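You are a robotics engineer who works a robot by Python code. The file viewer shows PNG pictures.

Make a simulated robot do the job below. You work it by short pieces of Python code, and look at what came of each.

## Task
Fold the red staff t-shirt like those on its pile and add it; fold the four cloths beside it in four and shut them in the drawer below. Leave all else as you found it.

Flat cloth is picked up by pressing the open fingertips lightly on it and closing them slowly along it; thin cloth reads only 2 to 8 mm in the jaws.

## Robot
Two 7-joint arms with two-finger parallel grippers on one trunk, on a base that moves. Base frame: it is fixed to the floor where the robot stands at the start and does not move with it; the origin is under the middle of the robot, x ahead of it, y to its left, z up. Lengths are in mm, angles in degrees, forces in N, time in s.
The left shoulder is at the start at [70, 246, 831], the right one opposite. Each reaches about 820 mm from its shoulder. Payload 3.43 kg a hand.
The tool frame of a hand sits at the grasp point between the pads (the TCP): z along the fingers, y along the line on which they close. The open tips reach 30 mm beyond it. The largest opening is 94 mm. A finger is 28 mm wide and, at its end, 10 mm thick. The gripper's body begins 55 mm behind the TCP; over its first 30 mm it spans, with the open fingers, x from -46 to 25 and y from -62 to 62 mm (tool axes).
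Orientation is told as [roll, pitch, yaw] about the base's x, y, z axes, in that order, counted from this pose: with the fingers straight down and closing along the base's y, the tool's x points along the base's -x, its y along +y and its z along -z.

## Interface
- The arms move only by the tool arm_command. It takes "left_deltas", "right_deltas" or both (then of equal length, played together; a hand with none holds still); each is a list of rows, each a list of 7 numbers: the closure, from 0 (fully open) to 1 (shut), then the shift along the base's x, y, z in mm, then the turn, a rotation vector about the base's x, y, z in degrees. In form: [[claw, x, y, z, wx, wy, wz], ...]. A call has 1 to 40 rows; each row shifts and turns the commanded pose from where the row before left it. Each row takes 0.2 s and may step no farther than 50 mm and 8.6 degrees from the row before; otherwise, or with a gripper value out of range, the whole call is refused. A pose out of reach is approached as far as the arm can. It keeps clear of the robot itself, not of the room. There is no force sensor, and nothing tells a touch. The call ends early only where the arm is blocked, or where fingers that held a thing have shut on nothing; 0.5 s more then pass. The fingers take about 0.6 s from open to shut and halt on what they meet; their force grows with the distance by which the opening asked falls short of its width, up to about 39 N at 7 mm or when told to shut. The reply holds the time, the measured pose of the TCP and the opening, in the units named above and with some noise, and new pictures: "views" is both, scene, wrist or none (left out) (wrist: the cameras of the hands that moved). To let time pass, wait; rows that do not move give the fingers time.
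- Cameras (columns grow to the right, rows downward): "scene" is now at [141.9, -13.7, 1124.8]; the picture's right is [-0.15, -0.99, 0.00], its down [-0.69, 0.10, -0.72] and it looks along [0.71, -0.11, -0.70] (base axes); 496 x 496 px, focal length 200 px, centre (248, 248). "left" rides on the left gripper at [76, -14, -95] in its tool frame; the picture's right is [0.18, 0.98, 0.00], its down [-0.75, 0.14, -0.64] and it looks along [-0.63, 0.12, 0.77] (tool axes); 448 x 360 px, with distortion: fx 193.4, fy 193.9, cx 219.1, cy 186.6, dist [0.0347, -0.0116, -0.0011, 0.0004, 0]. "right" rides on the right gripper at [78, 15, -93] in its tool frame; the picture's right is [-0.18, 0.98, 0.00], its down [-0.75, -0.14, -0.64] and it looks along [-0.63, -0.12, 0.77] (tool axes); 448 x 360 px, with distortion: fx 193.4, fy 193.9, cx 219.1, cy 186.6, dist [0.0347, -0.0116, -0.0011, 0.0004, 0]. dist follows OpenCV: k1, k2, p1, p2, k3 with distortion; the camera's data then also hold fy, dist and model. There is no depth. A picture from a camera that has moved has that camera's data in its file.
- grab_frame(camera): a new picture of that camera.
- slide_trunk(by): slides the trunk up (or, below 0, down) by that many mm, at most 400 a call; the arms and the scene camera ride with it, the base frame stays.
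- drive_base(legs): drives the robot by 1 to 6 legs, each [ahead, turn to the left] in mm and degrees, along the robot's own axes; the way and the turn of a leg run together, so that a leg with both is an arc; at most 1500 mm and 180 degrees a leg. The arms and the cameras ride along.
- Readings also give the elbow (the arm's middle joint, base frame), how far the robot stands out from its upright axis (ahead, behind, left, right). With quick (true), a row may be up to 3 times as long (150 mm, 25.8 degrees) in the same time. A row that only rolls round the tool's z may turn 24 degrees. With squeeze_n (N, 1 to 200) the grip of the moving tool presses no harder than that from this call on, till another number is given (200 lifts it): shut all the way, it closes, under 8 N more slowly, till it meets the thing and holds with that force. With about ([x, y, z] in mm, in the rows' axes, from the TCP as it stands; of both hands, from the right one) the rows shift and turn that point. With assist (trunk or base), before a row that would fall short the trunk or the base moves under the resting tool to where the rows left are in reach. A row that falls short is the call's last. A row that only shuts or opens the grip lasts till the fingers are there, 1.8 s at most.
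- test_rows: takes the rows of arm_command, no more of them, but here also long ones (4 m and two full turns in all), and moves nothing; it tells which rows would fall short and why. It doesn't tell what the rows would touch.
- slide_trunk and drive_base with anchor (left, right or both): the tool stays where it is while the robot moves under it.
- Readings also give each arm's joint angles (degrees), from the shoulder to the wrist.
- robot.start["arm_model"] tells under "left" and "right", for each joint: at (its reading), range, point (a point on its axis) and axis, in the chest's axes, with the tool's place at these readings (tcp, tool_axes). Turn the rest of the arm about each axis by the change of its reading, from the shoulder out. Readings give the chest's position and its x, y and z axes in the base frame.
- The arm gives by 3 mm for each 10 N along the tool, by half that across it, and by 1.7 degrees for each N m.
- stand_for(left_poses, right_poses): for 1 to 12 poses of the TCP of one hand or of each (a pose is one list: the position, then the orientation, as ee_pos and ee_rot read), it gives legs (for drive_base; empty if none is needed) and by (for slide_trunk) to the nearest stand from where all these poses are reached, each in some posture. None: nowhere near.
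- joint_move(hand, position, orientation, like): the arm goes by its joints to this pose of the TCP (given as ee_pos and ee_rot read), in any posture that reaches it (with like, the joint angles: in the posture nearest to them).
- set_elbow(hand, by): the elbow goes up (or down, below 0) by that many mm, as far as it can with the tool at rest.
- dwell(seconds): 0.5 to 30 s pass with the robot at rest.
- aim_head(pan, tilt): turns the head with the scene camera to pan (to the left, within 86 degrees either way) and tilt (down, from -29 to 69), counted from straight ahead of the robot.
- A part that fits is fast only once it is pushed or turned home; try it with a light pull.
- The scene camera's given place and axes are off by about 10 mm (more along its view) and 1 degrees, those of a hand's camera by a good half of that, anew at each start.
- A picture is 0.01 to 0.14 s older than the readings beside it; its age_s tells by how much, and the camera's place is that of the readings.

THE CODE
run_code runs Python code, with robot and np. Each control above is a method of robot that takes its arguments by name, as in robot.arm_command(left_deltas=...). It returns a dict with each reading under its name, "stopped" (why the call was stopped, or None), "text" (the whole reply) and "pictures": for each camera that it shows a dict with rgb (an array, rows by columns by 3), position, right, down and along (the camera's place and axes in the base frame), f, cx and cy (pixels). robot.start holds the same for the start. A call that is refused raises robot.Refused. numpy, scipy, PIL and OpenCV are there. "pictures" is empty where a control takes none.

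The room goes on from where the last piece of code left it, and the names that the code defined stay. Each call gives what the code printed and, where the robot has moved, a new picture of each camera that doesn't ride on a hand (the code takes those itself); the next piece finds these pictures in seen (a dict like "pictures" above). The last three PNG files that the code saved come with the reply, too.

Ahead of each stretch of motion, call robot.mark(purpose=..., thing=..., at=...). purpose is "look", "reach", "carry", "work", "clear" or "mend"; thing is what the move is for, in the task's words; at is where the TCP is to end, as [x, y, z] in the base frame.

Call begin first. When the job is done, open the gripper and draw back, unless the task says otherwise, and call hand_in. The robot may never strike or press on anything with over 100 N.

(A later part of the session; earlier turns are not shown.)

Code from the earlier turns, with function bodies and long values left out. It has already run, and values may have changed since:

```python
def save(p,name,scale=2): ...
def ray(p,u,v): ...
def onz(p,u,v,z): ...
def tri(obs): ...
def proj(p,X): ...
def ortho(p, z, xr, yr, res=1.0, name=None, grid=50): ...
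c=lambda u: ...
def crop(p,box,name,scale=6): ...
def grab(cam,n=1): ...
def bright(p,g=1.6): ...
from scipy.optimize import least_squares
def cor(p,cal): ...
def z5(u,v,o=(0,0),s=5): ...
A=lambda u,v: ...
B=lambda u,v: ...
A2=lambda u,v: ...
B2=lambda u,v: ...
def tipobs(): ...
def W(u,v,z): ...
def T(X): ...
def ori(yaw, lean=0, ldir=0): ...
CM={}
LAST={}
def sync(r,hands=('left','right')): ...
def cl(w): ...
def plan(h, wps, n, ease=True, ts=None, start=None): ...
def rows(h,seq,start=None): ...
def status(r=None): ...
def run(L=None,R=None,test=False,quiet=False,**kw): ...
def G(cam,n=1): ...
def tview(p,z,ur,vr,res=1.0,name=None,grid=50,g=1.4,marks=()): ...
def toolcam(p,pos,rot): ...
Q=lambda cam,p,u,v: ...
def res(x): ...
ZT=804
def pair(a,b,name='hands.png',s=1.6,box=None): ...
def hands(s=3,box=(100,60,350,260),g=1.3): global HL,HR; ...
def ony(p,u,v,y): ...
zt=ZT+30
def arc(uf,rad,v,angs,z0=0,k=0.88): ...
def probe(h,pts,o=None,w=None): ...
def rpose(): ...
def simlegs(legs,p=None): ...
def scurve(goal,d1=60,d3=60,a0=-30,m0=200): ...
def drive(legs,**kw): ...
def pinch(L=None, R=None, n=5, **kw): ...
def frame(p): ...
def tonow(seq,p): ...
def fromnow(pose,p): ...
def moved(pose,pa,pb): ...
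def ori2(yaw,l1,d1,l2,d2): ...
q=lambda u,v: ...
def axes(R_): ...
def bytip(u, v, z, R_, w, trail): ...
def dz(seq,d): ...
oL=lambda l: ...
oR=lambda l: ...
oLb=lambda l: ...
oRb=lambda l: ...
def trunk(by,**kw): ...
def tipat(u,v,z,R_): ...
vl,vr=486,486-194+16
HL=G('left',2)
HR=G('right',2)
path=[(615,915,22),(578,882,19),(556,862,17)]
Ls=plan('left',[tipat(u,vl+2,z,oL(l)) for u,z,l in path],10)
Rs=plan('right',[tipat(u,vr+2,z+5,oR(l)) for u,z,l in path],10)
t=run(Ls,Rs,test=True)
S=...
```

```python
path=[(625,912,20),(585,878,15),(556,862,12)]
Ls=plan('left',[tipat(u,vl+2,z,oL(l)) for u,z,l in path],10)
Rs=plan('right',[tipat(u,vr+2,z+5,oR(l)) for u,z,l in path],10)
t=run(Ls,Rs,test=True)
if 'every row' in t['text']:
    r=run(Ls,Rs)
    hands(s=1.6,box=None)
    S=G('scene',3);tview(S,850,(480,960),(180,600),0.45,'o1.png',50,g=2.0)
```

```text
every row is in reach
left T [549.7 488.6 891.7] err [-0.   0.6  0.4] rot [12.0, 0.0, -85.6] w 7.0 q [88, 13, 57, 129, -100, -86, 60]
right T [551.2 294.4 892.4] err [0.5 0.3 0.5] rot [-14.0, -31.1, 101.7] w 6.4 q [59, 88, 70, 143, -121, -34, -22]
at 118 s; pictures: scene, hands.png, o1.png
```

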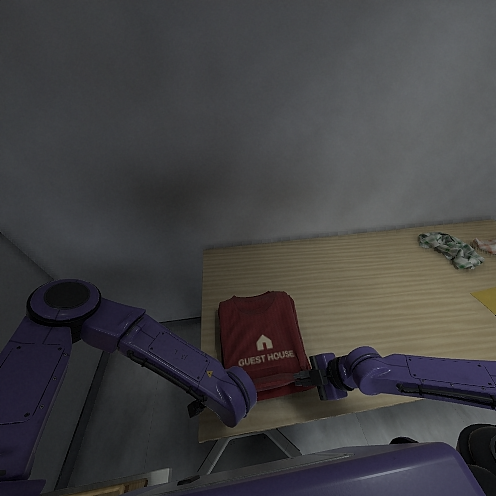

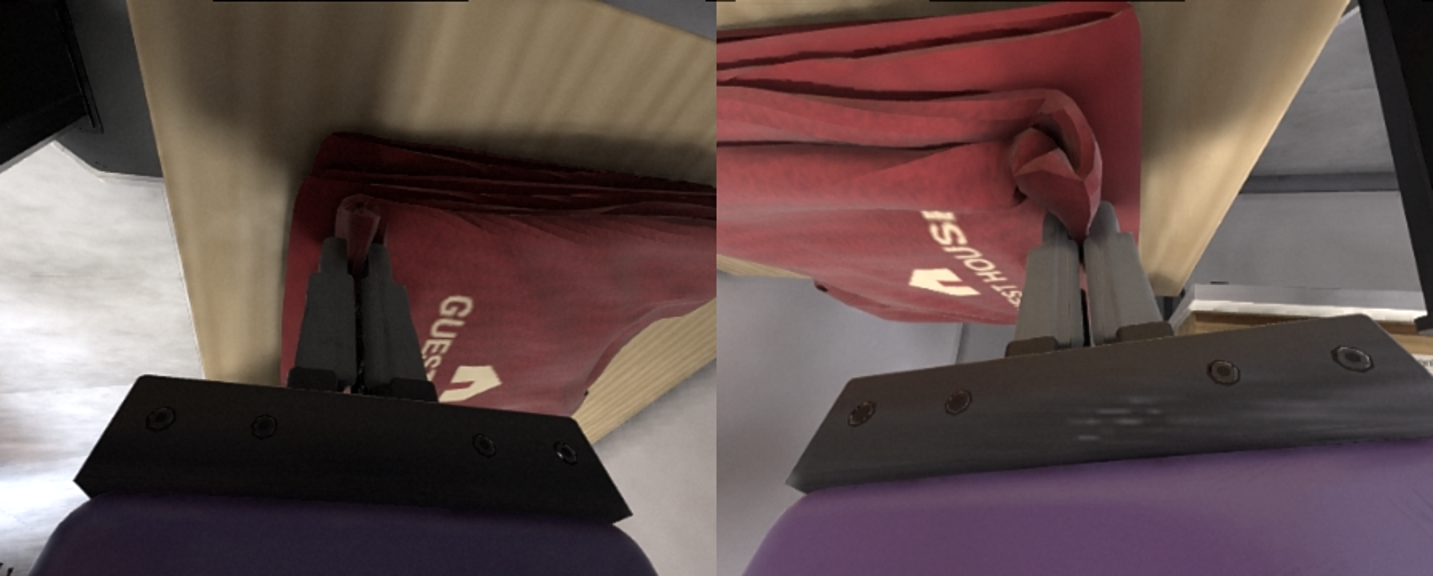

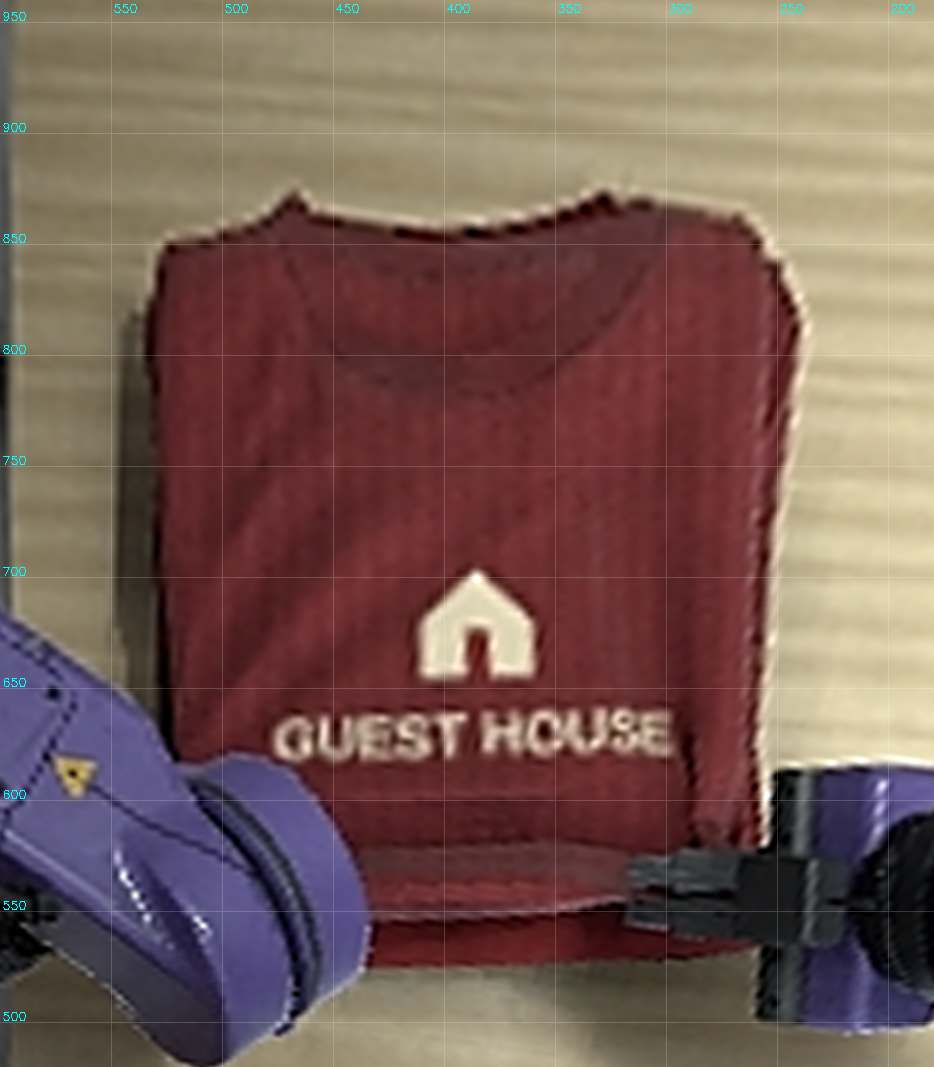

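```python
robot.mark(purpose="clear",thing="red staff t-shirt",at=W(640,490,1000).round().tolist())
st=[(559,860,30,6),(555,860,56,-2),(527,861,56,-13),(524,895,56,-14)]
Lw=[bytip(u,488,z,oL(l),w,0) for u,z,w,l in st]+[(W(640,520,985),oL(0),cl(56))]
Rw=[bytip(u,311,z,oR(l),w,0) for u,z,w,l in st]+[(W(650,200,985),ori(90,8,90),cl(56))]
ts=np.array([2,4,7,9,16.])
Ls=plan('left',Lw,16,ts=ts,ease=False);Rs=plan('right',Rw,16,ts=ts,ease=False)
t=run(Ls,Rs,test=True)
if 'every row' in t['text']:
    r=run(Ls,Rs)
    hands(s=1.6,box=None)
    S=G('scene',3);tview(S,850,(480,960),(180,600),0.45,'o1.png',50,g=2.0)
```

```text
right hand would fall short: row 9, 10, 11 (row 9: joint 4 at its end (1 is at the shoulder); short by 9.0 mm and 0.0 degrees; another posture of the arm reaches the last pose; with assist the robot looks for a place from which the rows are in reach)
at 118 s; pictures: scene
```

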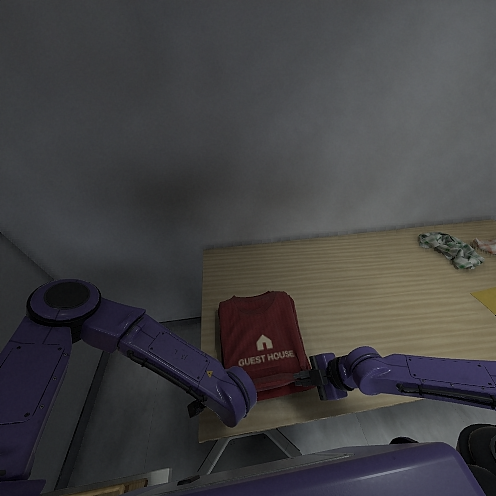

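```python
st=[(559,860,30,6),(555,860,56,-4),(527,861,56,-19),(526,890,56,-27)]
Lw=[bytip(u,488,z,oL(l*0.6 if l<0 else l),w,0) for u,z,w,l in st]+[(W(640,520,975),oL(0),cl(56))]
Rw=[bytip(u,311,z,oR(l),w,0) for u,z,w,l in st]+[(W(660,200,975),ori(90,0,90),cl(56))]
ts=np.array([2,4,7,9,17.])
Ls=plan('left',Lw,17,ts=ts,ease=False);Rs=plan('right',Rw,17,ts=ts,ease=False)
t=run(Ls,Rs,test=True)
if 'every row' in t['text']:
    r=run(Ls,Rs)
    hands(s=1.6,box=None)
    S=G('scene',3);tview(S,850,(480,960),(180,600),0.45,'o1.png',50,g=2.0)
```

```text
every row is in reach
left T [640.  521.  975.7] err [0.  1.  0.7] rot [0.0, 0.0, -85.7] w 56.0 q [96, 30, 69, 122, -70, -86, 26]
right T [660.8 200.  975.9] err [ 0.8 -0.   0.9] rot [0.3, -0.1, 94.5] w 56.6 q [78, 77, 86, 130, -73, -96, -7]
at 123 s; pictures: scene, hands.png, o1.png
```

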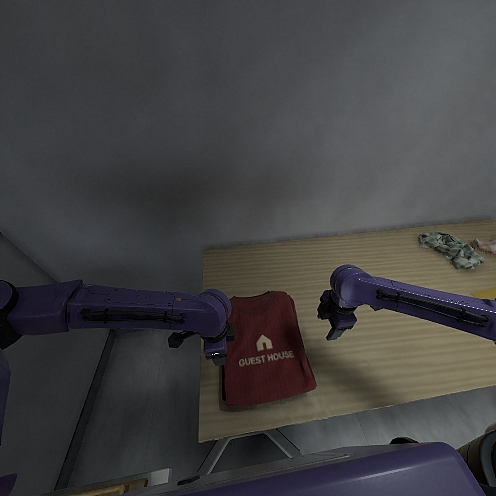

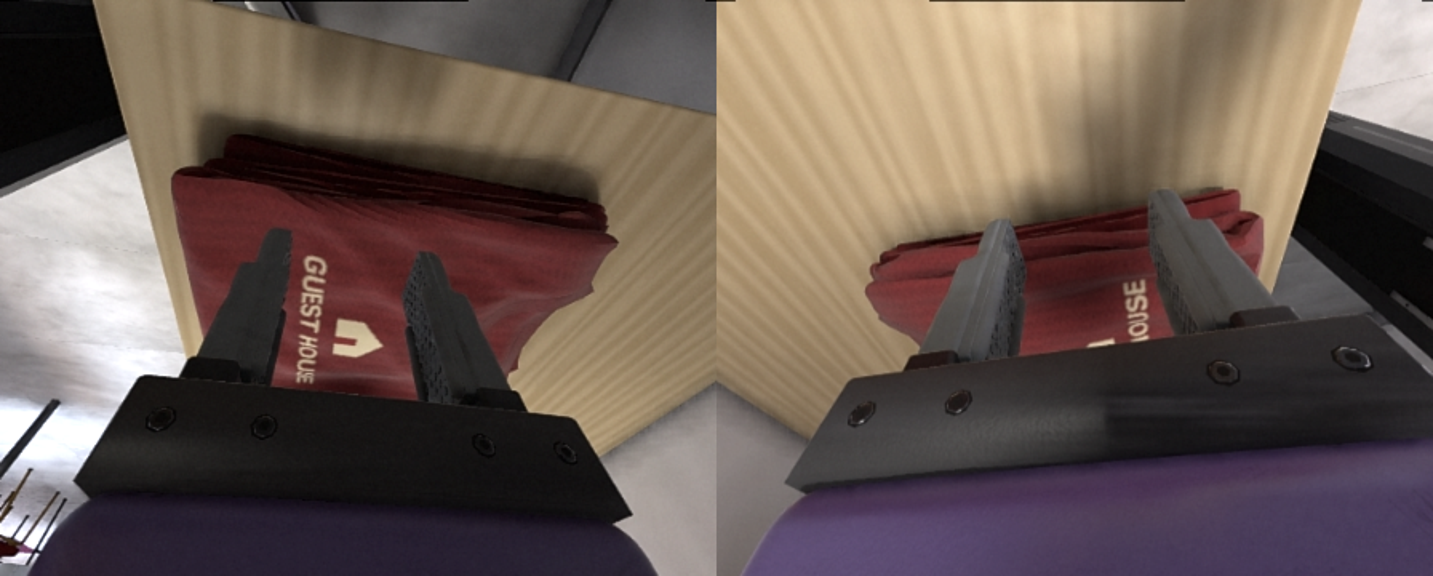

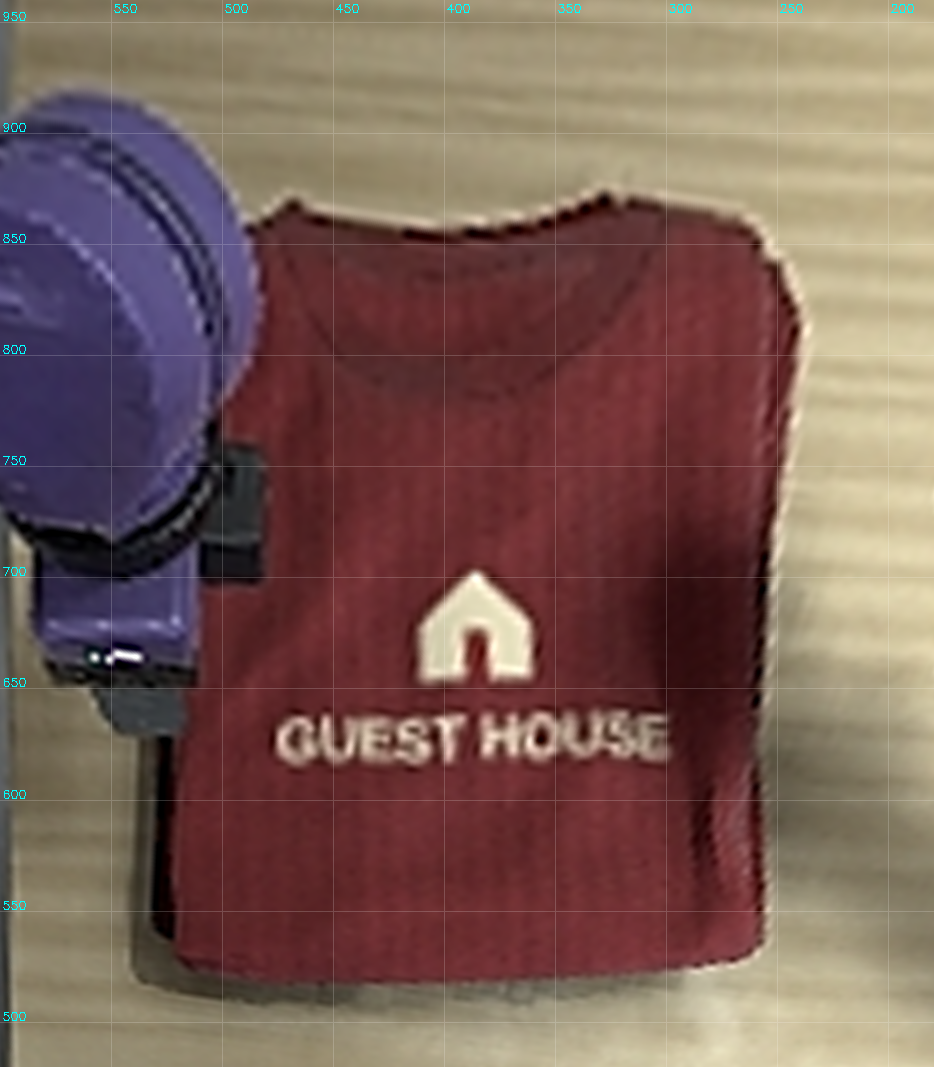

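```python
p0=rpose();goal=np.array([360,-810,0.])
f=lambda z:[[0,z[0]],[z[1],0],[230,goal[2]-p0[2]-z[0]]]
s_=least_squares(lambda z:(simlegs(f(z))-goal)[:2],[-93,1100]);legs=[[round(float(a),1),round(float(b),1)] for a,b in f(s_.x)]
print(legs,simlegs(legs[:2]))
robot.mark(purpose="reach",thing="the four cloths",at=W(637,-550,zt).round().tolist())
r=drive(legs)
S=G('scene',3)
tview(S,ZT,(420,1250),(-1400,-300),0.9,'o1.png',100,g=1.6)
hands(s=1.6,box=None)
```

```text
[[0.0, -93.6], [1135.2, 0.0], [230.0, 93.5]] [ 219.16859149 -660.45884725  -93.5       ]
None robot [ 362.5 -820.5   -0.3]
left T [ 718.3 -773.3  975.3] err [0. 0. 0.] rot [0.0, 0.1, -85.6] w 56.0 q [97, 30, 69, 122, -70, -86, 27]
right T [  737.  -1093.7   976.5] err [0. 0. 0.] rot [0.2, 0.0, 94.1] w 56.6 q [78, 77, 86, 131, -73, -96, -6]
at 137 s; pictures: scene, o1.png, hands.png
```

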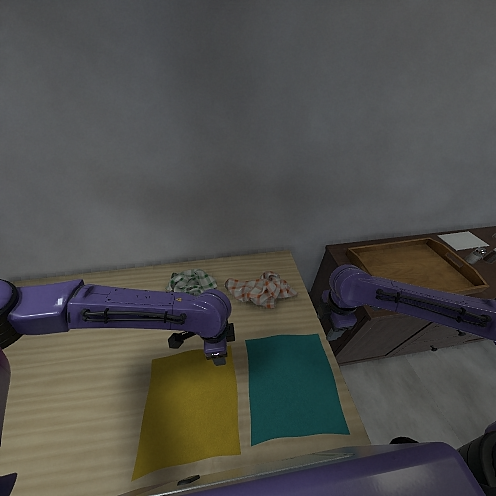

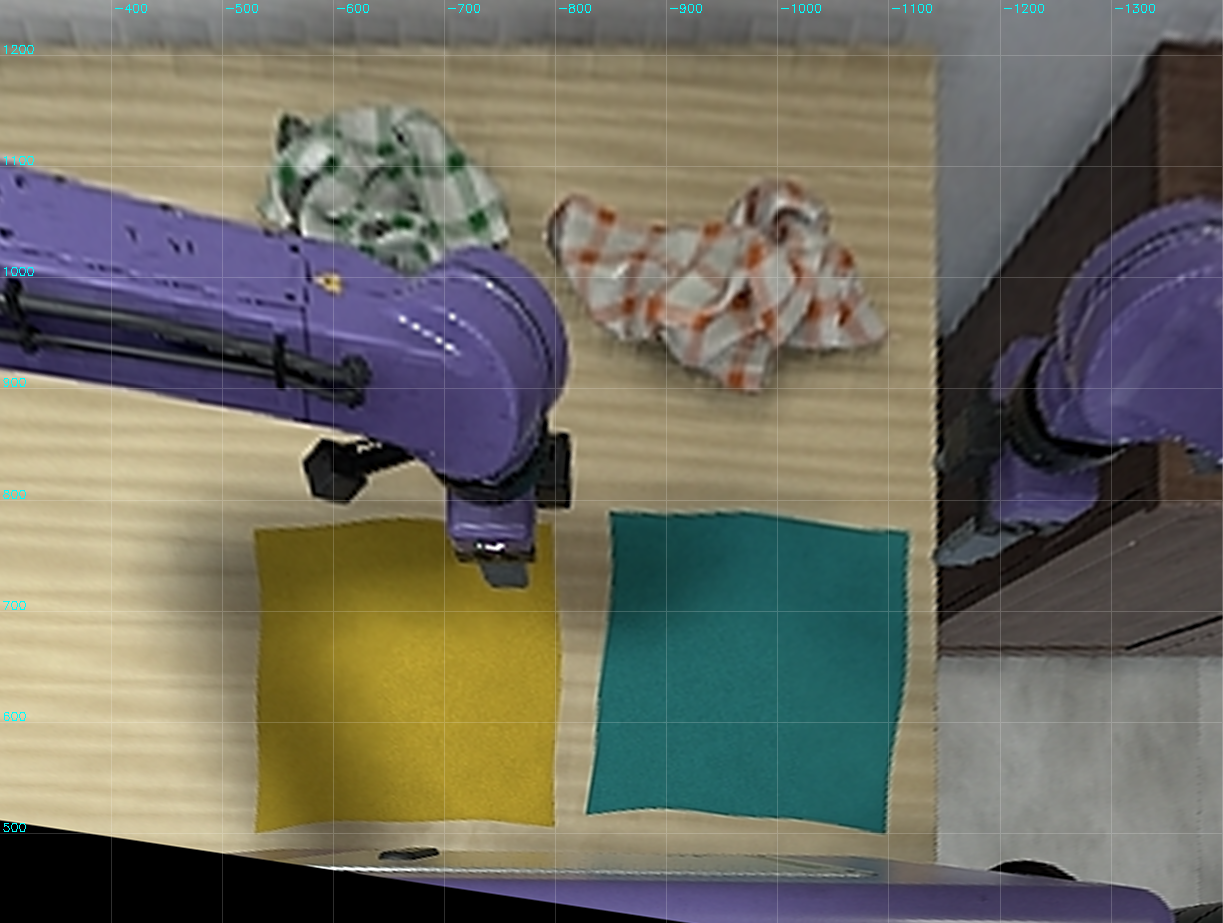

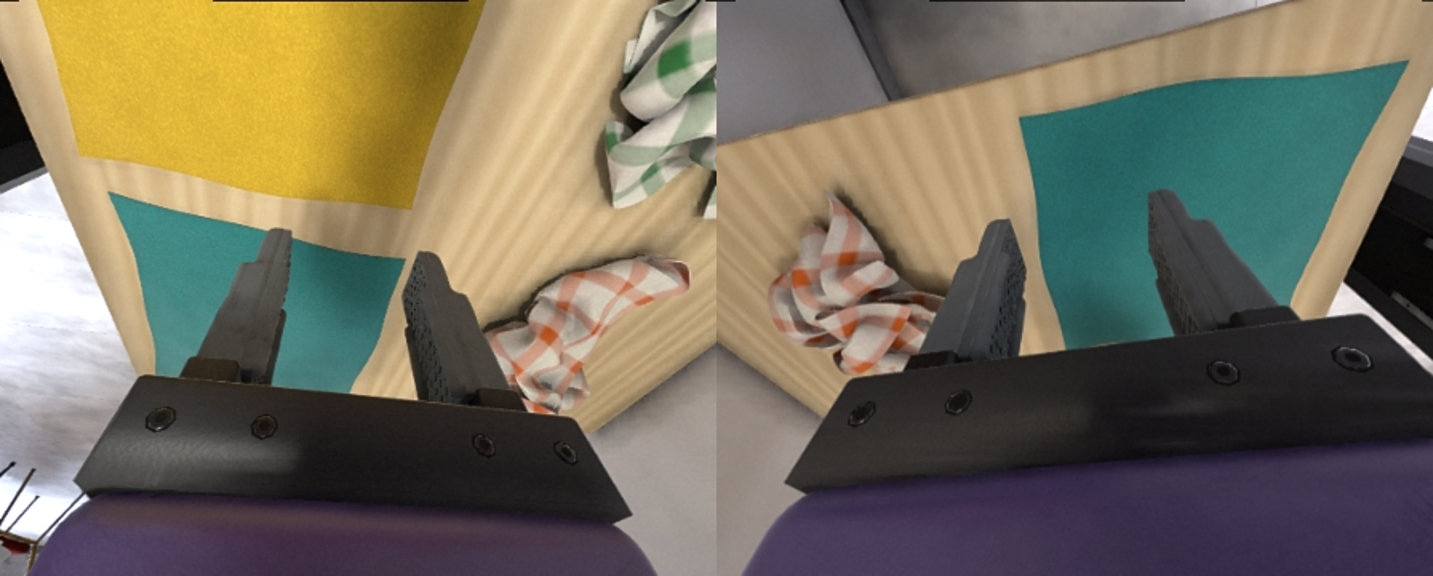

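```python
q=lambda u,v:z5(u,v,s=1.6)
for n,p,uv in [('y_nr',HL,(80,155)),('y_fr',HL,(412,208)),('t_nl',HL,(108,192)),('t_fl',HL,(405,259)),('t_fr',HR,(1020-717,117)),('t_nr',HR,(1409-717,60))]:
    print(n,T(onz(p,*q(*uv),ZT-2)).round())
ZC=802  # table top
```

```text
y_nr [ 505. -802.  802.]
y_fr [ 779. -797.  802.]
t_nl [ 517. -830.  802.]
t_fl [ 788. -850.  802.]
t_fr [  774. -1120.   802.]
t_nr [  504. -1100.   802.]
at 137 s; pictures: none, as the robot has not moved
```

```python
robot.mark(purpose="reach",thing="teal cloth",at=W(651,-862,830).round().tolist())
ya=-3.5
Ls=plan('left',[(W(660,-855,880),ori(-90+ya),cl(38)),(W(651.5,-863,838),)],9)
Rs=plan('right',[(W(646,-1087,880),ori(90+ya),cl(38)),(W(639.5,-1086,838),)],9)
Ls+=plan('left',[(W(651.5,-863,829.3),)],2,start=Ls[-1]);Rs+=plan('right',[(W(639.5,-1086,829.0),)],2,start=Rs[-1])
t=run(Ls,Rs,test=True)
if 'every row' in t['text']:
    r=run(Ls,Rs)
    hands()
```

```text
every row is in reach
left T [ 651.7 -863.1  831.6] err [ 0.2 -0.1  2.3] rot [0.0, 0.1, -88.8] w 36.2 q [78, 6, 61, 105, -90, -76, 36]
right T [  639.7 -1084.9   831.4] err [0.2 1.1 2.4] rot [0.0, 0.3, 91.1] w 37.4 q [62, 76, 70, 132, -111, -73, 2]
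at 140 s; pictures: scene, hands.png
```

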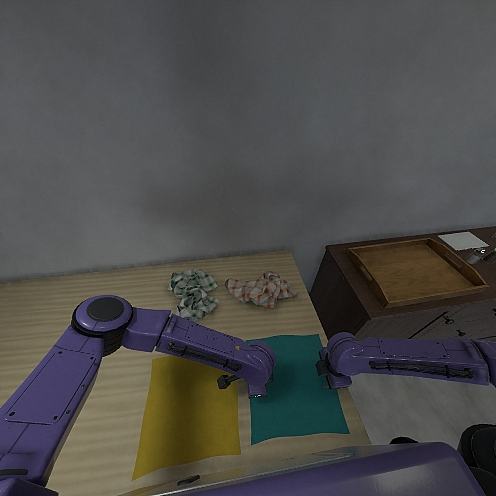

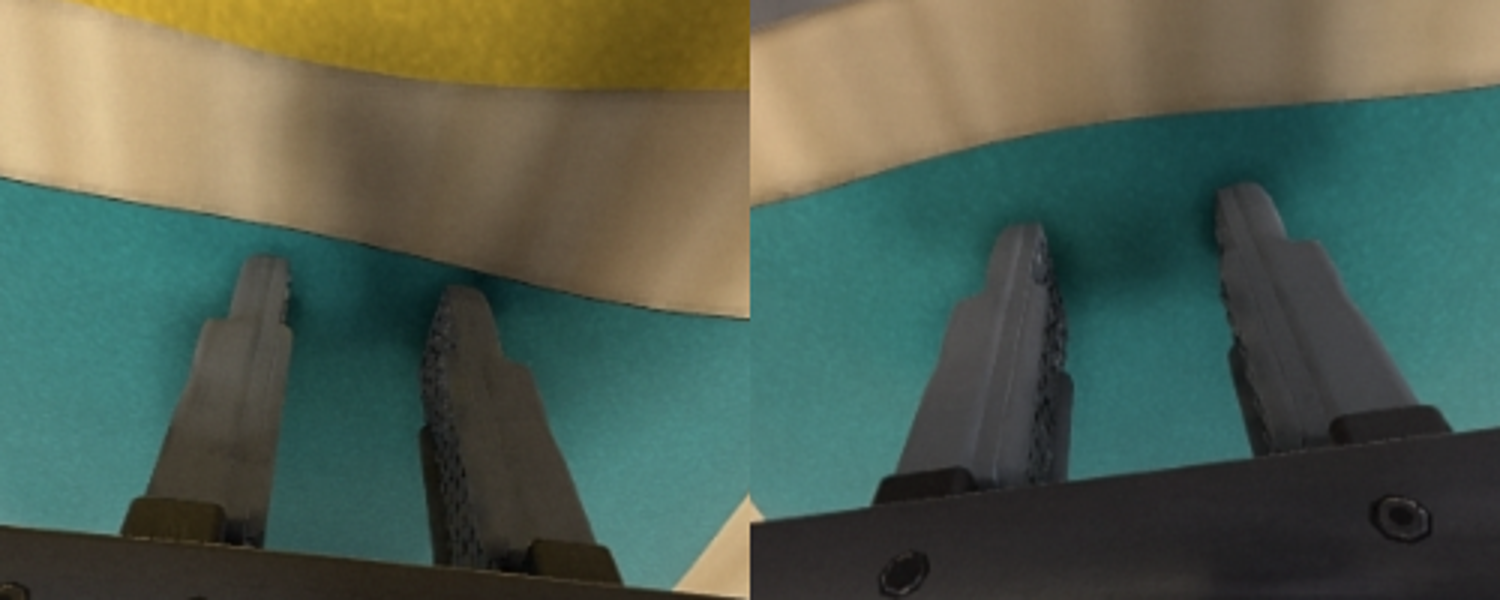

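```python
SC=G('scene',4);crop(bright(SC,1.7),(150,250,310,330),'c1.png',8)
r=pinch((0,0.5),(0,-0.5),n=8)
print(LAST['left_width'],LAST['right_width'])
def lay(vl,vr,ub,Lh,lend=45,hend=9,zt0=ZC):
    # hanging edge lands at ub, hands go away from the robot
    pts=[(ub+4,Lh+12,0.55),(ub+0.16*Lh,Lh-6,0.7),(ub+0.55*Lh,0.66*Lh,0.85),(ub+0.86*Lh,0.33*Lh,0.95),(ub+Lh+2,hend,1)]
    return [[tipat(u,v,zt0+h,ori(y,lend*k,180)) for u,h,k in pts] for v,y in((vl,-90),(vr,90))]
Lw,Rw=lay(-860,-1084,500,118)
Ls=plan('left',[(W(651,-863,880),),(W(620,-861,950),ori(-91,8,180)),Lw[0]],14)
Rs=plan('right',[(W(639,-1086,880),),(W(614,-1085,950),ori(89,8,180)),Rw[0]],14)
L2=plan('left',Lw[1:],12,start=Ls[-1]);R2=plan('right',Rw[1:],12,start=Rs[-1])
t=run(Ls+L2,Rs+R2,test=True)
hands()
```

```text
left T [ 651.6 -862.2  831.7] err [0.1 0.3 2.4] rot [0.1, -0.2, -89.1] w 0.0 q [78, 6, 60, 105, -91, -76, 36]
right T [  639.1 -1085.5   831.5] err [-0.4  1.   2.5] rot [-0.1, -0.1, 91.3] w 2.6 q [62, 76, 70, 132, -111, -73, 1]
0.0 2.6
right hand would fall short: row 7, 8, 9, 10, 11, 12, 13, 14 (row 7: joint 4 at its end (1 is at the shoulder); short by 23.0 mm and 2.0 degrees; another posture of the arm reaches the last pose; with assist the robot looks for a place from which the rows are in reach)
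at 147 s; pictures: scene, c1.png, hands.png
```

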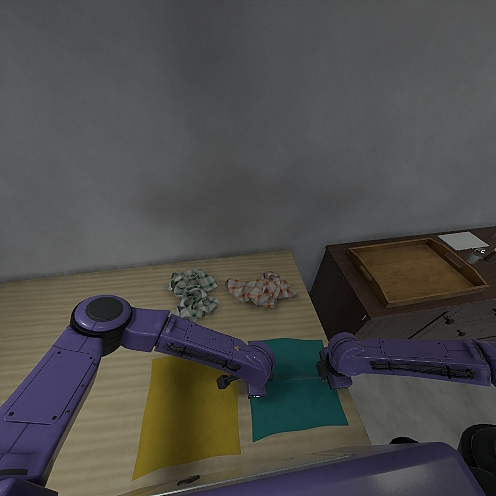

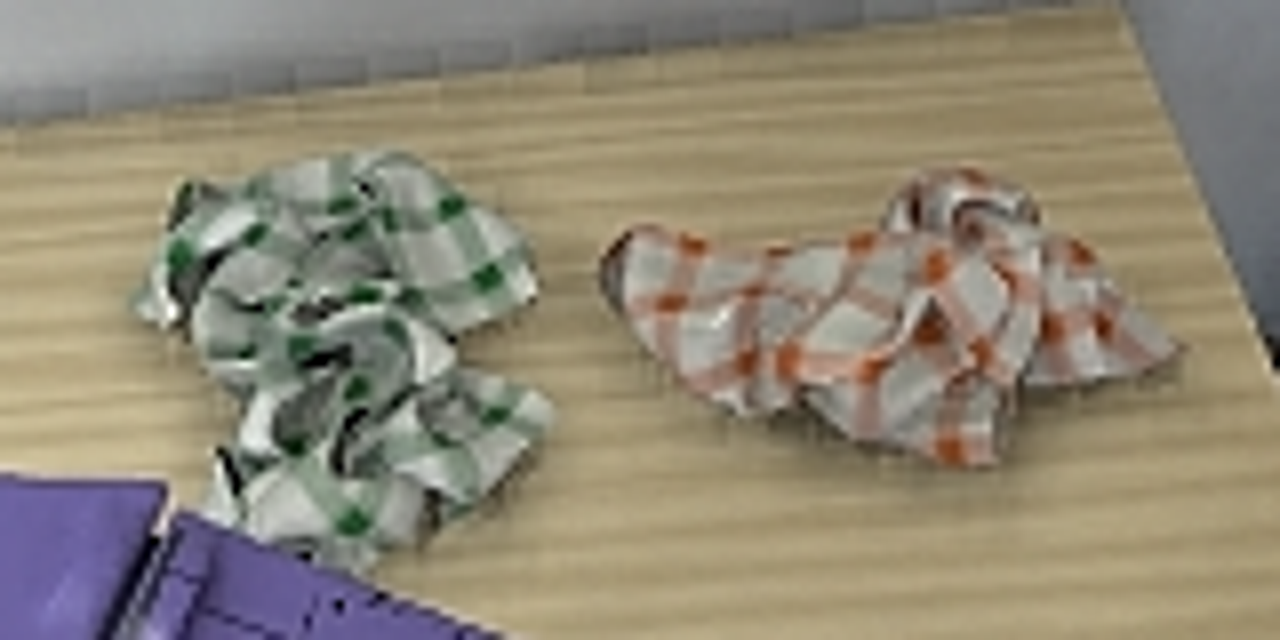

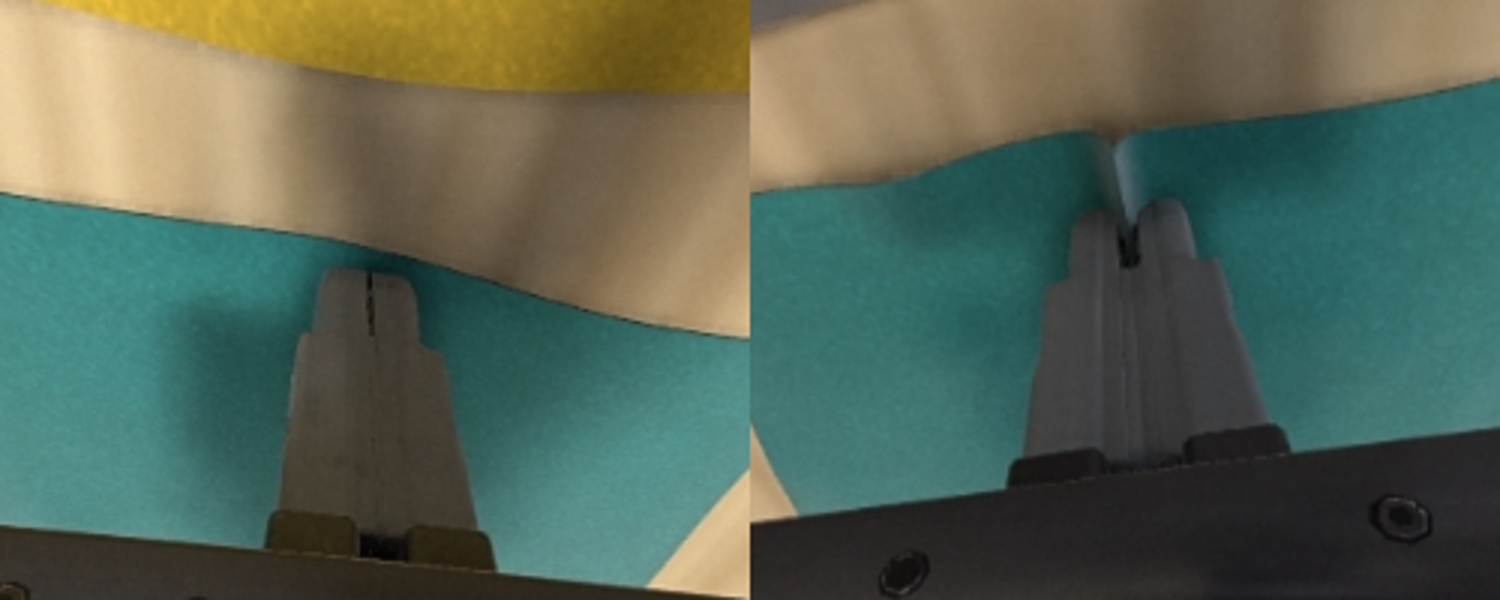

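```python
S=G('scene',3)
tview(S,ZC,(450,850),(-1180,-740),0.45,'o1.png',50,g=1.8)
hands(s=1.6,box=None)
```

```text
at 147 s; pictures: o1.png, hands.png
```

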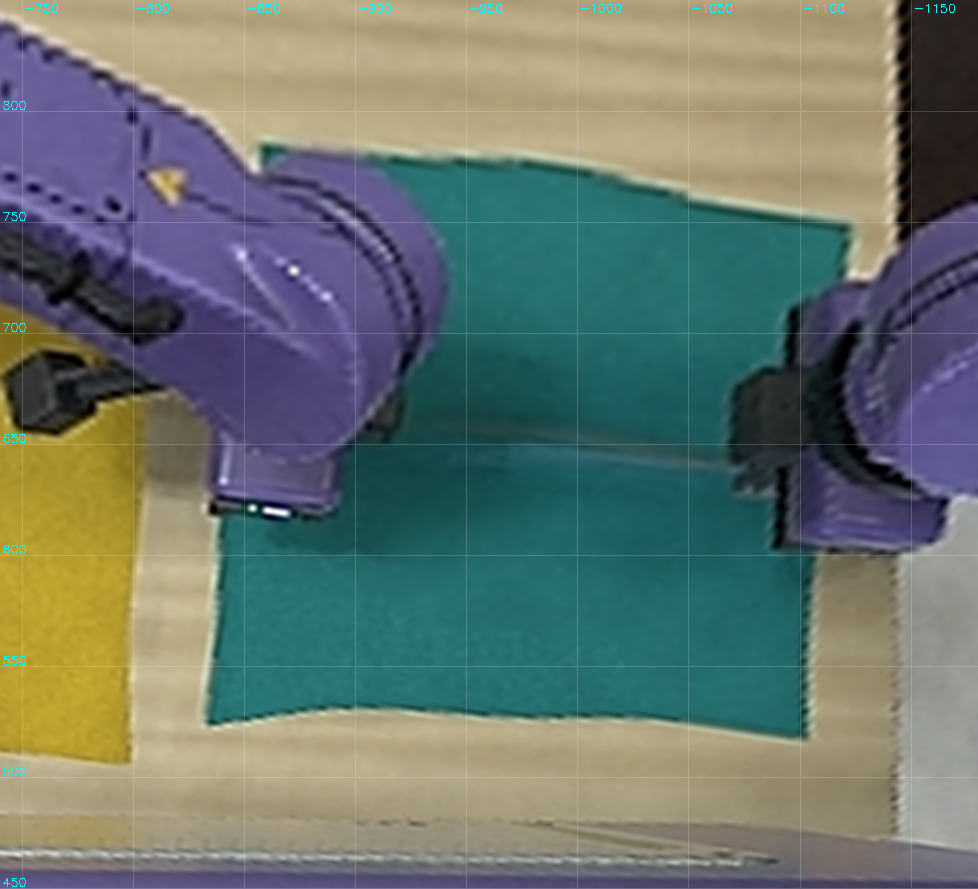

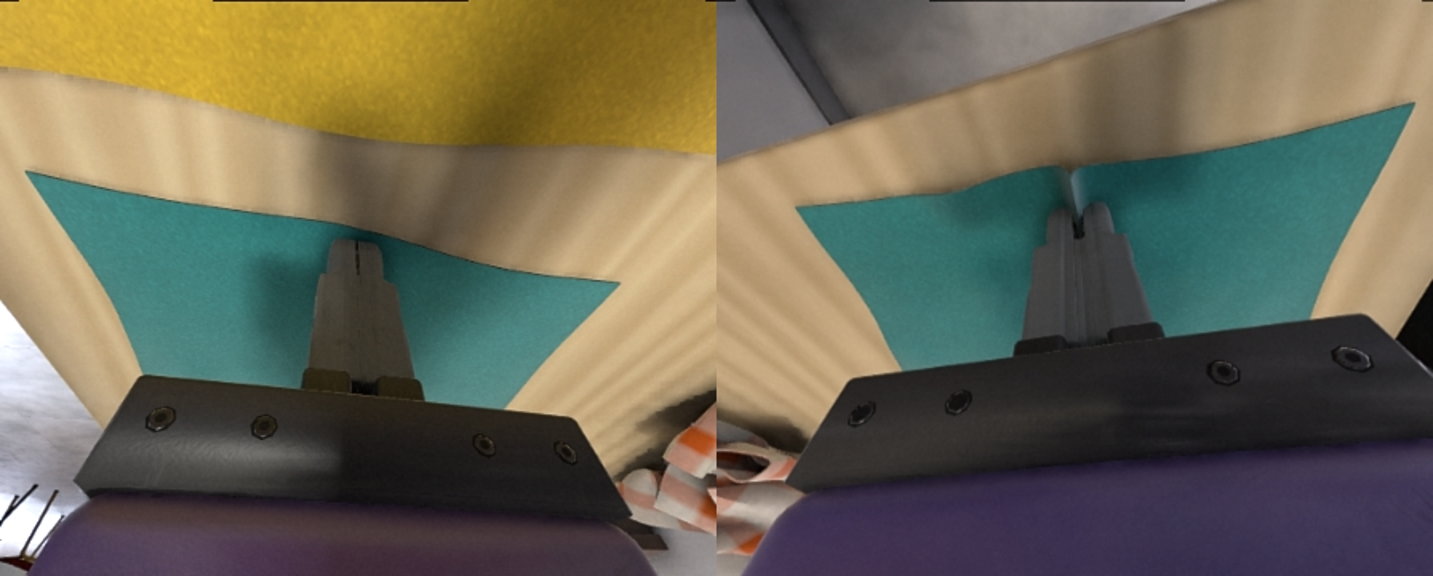

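```python
robot.mark(purpose="mend",thing="teal cloth",at=W(652,-872,830).round().tolist())
Ls=plan('left',[(W(651.5,-864,843),None,1.0),(W(652,-869,846),None,cl(54)),(W(652,-872,838),),(W(652,-872,829),)],8,ts=np.array([2,5,6.5,8.]),ease=False)
r=run(Ls)
r=pinch((0,0.5),None,n=10)
hands()
```

```text
left T [ 651.5 -871.3  831.7] err [-0.5  0.7  2.7] rot [0.1, -0.2, -89.0] w 53.8 q [77, 5, 61, 104, -90, -77, 36]
right T [  639.3 -1085.6   831.5] err [-0.2  0.9  2.5] rot [-0.1, 0.0, 91.3] w 2.6 q [62, 76, 70, 132, -111, -73, 1]
left T [ 652.  -871.6  831.6] err [ 0.  -0.1  2.6] rot [0.3, -0.1, -89.2] w 2.6 q [77, 4, 61, 104, -90, -77, 36]
right T [  639.3 -1085.5   831.5] err [-0.2  1.   2.5] rot [-0.1, 0.0, 91.3] w 2.6 q [62, 76, 70, 132, -111, -73, 1]
at 156 s; pictures: scene, hands.png
```

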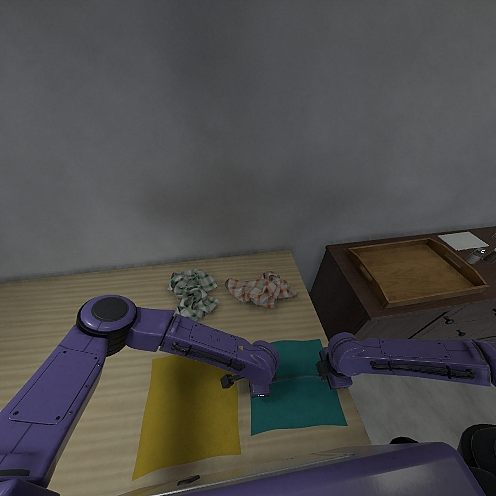

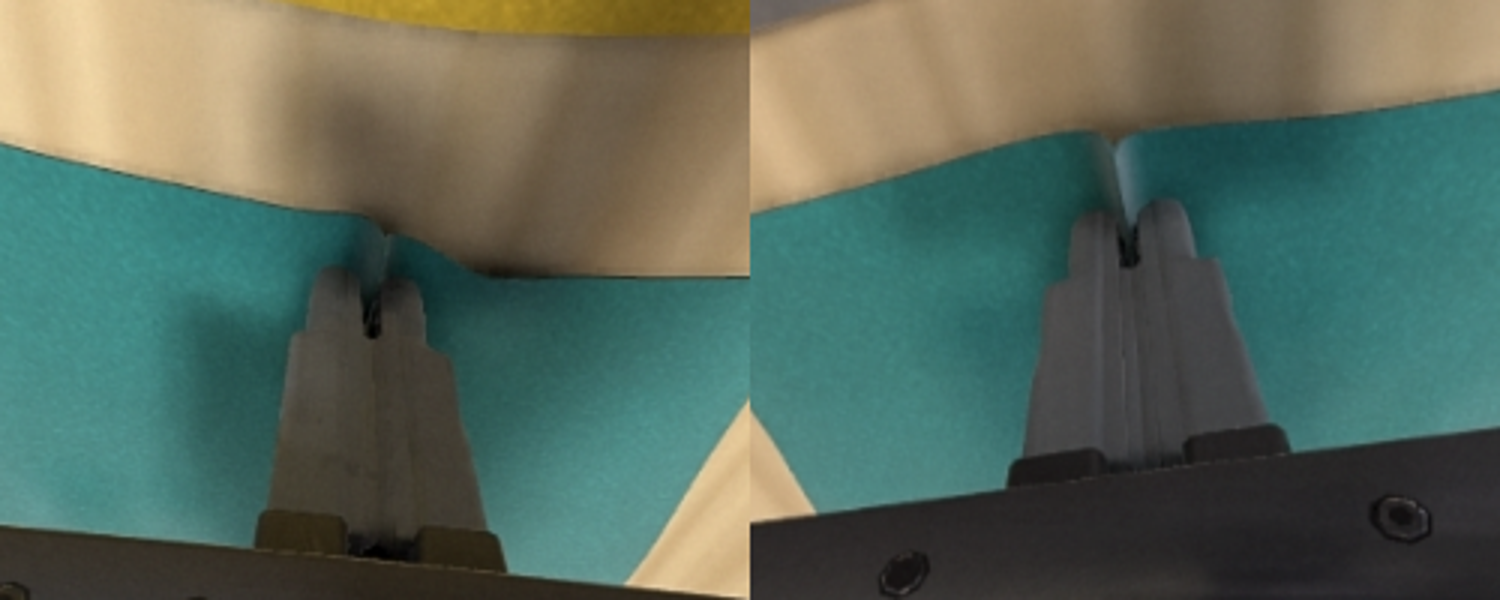

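```python
robot.mark(purpose="work",thing="teal cloth: fold in half",at=W(655,-870,835).round().tolist())
def lay(vl,vr,ub,Lh,lend=45,hend=9,zt0=ZC,l0=0.9):
    pts=[(ub+4,Lh+16,l0),(ub+0.18*Lh,Lh-6,(2*l0+1)/3),(ub+0.55*Lh,0.66*Lh,(l0+2)/3),(ub+0.86*Lh,0.33*Lh,1),(ub+Lh+2,hend,1)]
    return [[tipat(u,v,zt0+h,ori(y,lend*k,180)) for u,h,k in pts] for v,y in((vl,-90),(vr,90))]
Lw,Rw=lay(-872,-1087,515,114)
Ls=plan('left',[(W(652,-872,865),ori(-92,4,180)),(W(625,-872,925),ori(-91,18,180)),Lw[0]],14)
Rs=plan('right',[(W(641,-1086,865),ori(88,4,180)),(W(620,-1087,925),ori(89,18,180)),Rw[0]],14)
L2=plan('left',Lw[1:],12,start=Ls[-1]);R2=plan('right',Rw[1:],12,start=Rs[-1])
t=run(Ls+L2,Rs+R2,test=True)
if 'every row' in t['text']:
    r=run(Ls,Rs)
    hands(s=1.6,box=None)
```

```text
every row is in reach
left T [ 538.5 -872.   954.7] err [ 0.1 -0.  -0.1] rot [-40.6, -0.3, -85.5] w 2.6 q [78, 11, 74, 111, -42, -84, 27]
right T [  539.1 -1087.    955.4] err [ 0.6 -0.   0.6] rot [40.4, -0.1, 94.4] w 2.6 q [76, 82, 70, 140, -46, -112, 3]
at 160 s; pictures: scene, hands.png
```

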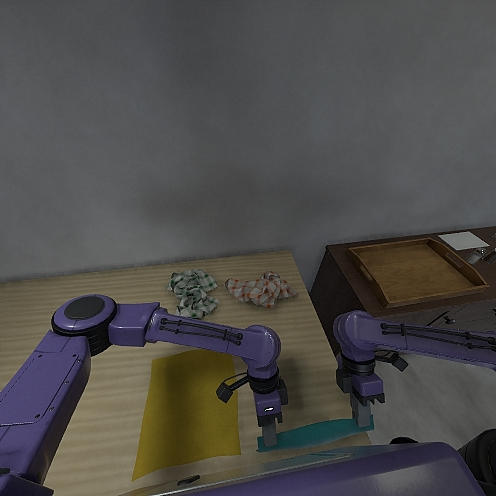

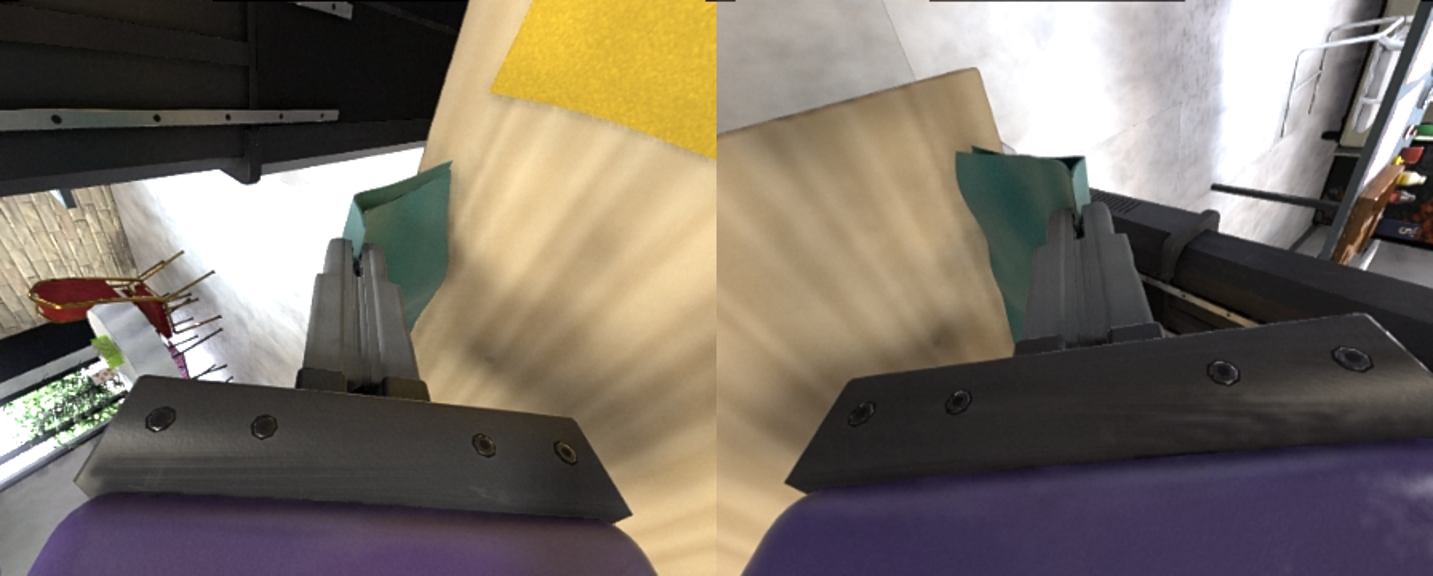

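```python
r=run(L2,R2)
hands(s=1.6,box=None)
S=G('scene',2)
tview(S,ZC,(450,850),(-1180,-740),0.45,'o1.png',50,g=1.8)
```

```text
left T [ 652.6 -871.8  831.7] err [ 0.4  0.2 -0.5] rot [-45.2, 0.0, -85.6] w 2.6 q [65, 3, 72, 72, -36, -97, 3]
right T [  653.2 -1086.6   832.3] err [0.9 0.4 0.1] rot [45.0, 0.1, 94.6] w 2.6 q [64, 55, 75, 98, -45, -108, -14]
at 164 s; pictures: scene, hands.png, o1.png
```

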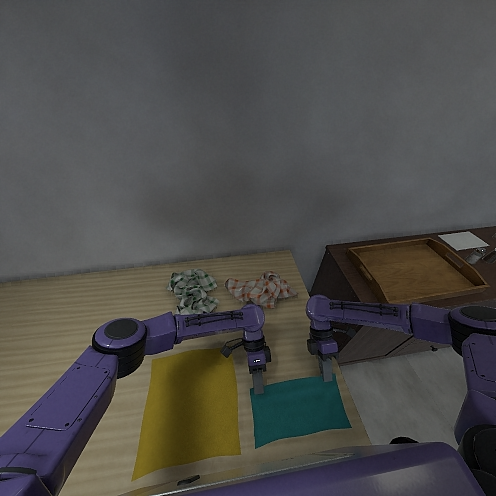

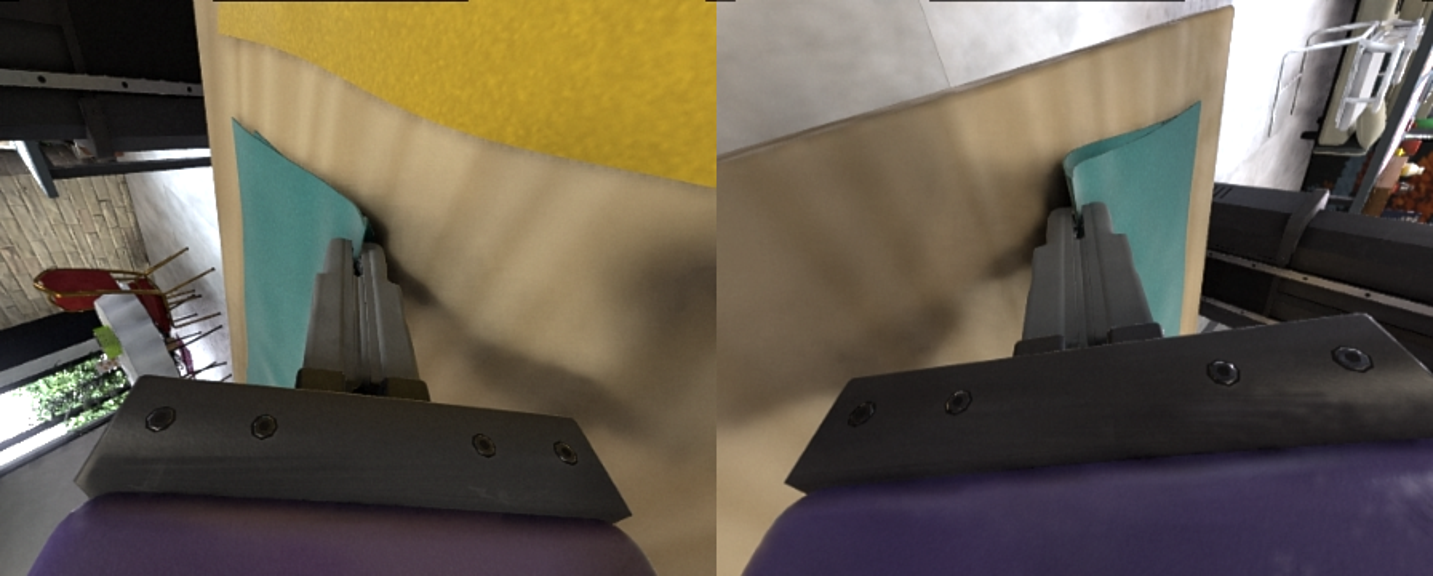

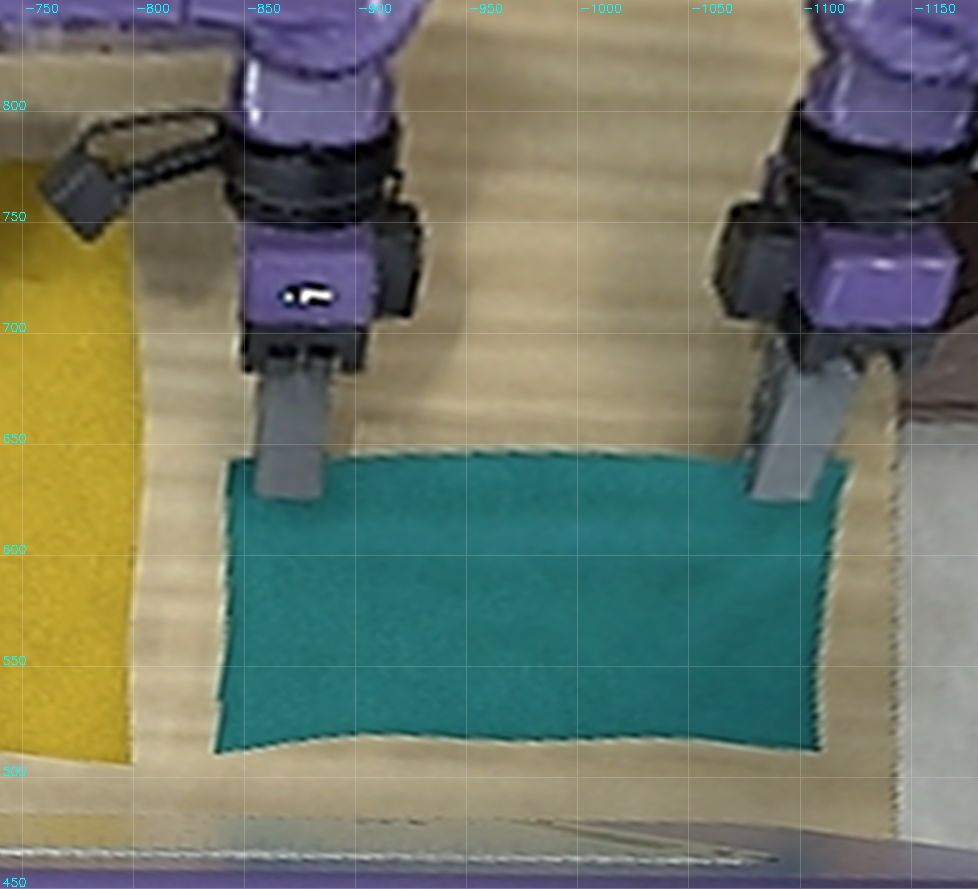

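```python
def release(h,w=22,back=26,up=45):
    # open with the lower finger still, then slide out level and rise
    p,R_,c=CM[h];M=axes(R_);s=np.sign(M[2,1]);d=-M[:,2].copy();d[2]=0;d/=np.linalg.norm(d)
    p1=p+s*M[:,1]*(w-3)/2
    return [(p1+d*1,R_,cl(w)),(p1+d*back+[0,0,1],R_),(p1+d*(back+15)+[0,0,up],R_)]
robot.mark(purpose="clear",thing="teal cloth",at=W(690,-872,885).round().tolist())
ts=np.array([3,6,9.])
r=run(plan('left',release('left'),9,ts=ts,ease=False),plan('right',release('right'),9,ts=ts,ease=False))
hands(s=1.6,box=None)
S=G('scene',2)
tview(S,ZC,(450,850),(-1180,-480),0.55,'o1.png',50,g=1.8)
```

```text
left T [ 687.2 -871.5  883.8] err [ 0.7  0.5 -0.1] rot [-44.9, 0.0, -85.5] w 21.8 q [71, 4, 74, 72, -29, -103, 6]
right T [  687.3 -1087.    883.7] err [ 0.8  0.  -0.2] rot [44.9, 0.1, 94.6] w 22.4 q [71, 55, 75, 99, -36, -116, -9]
at 166 s; pictures: scene, hands.png, o1.png
```

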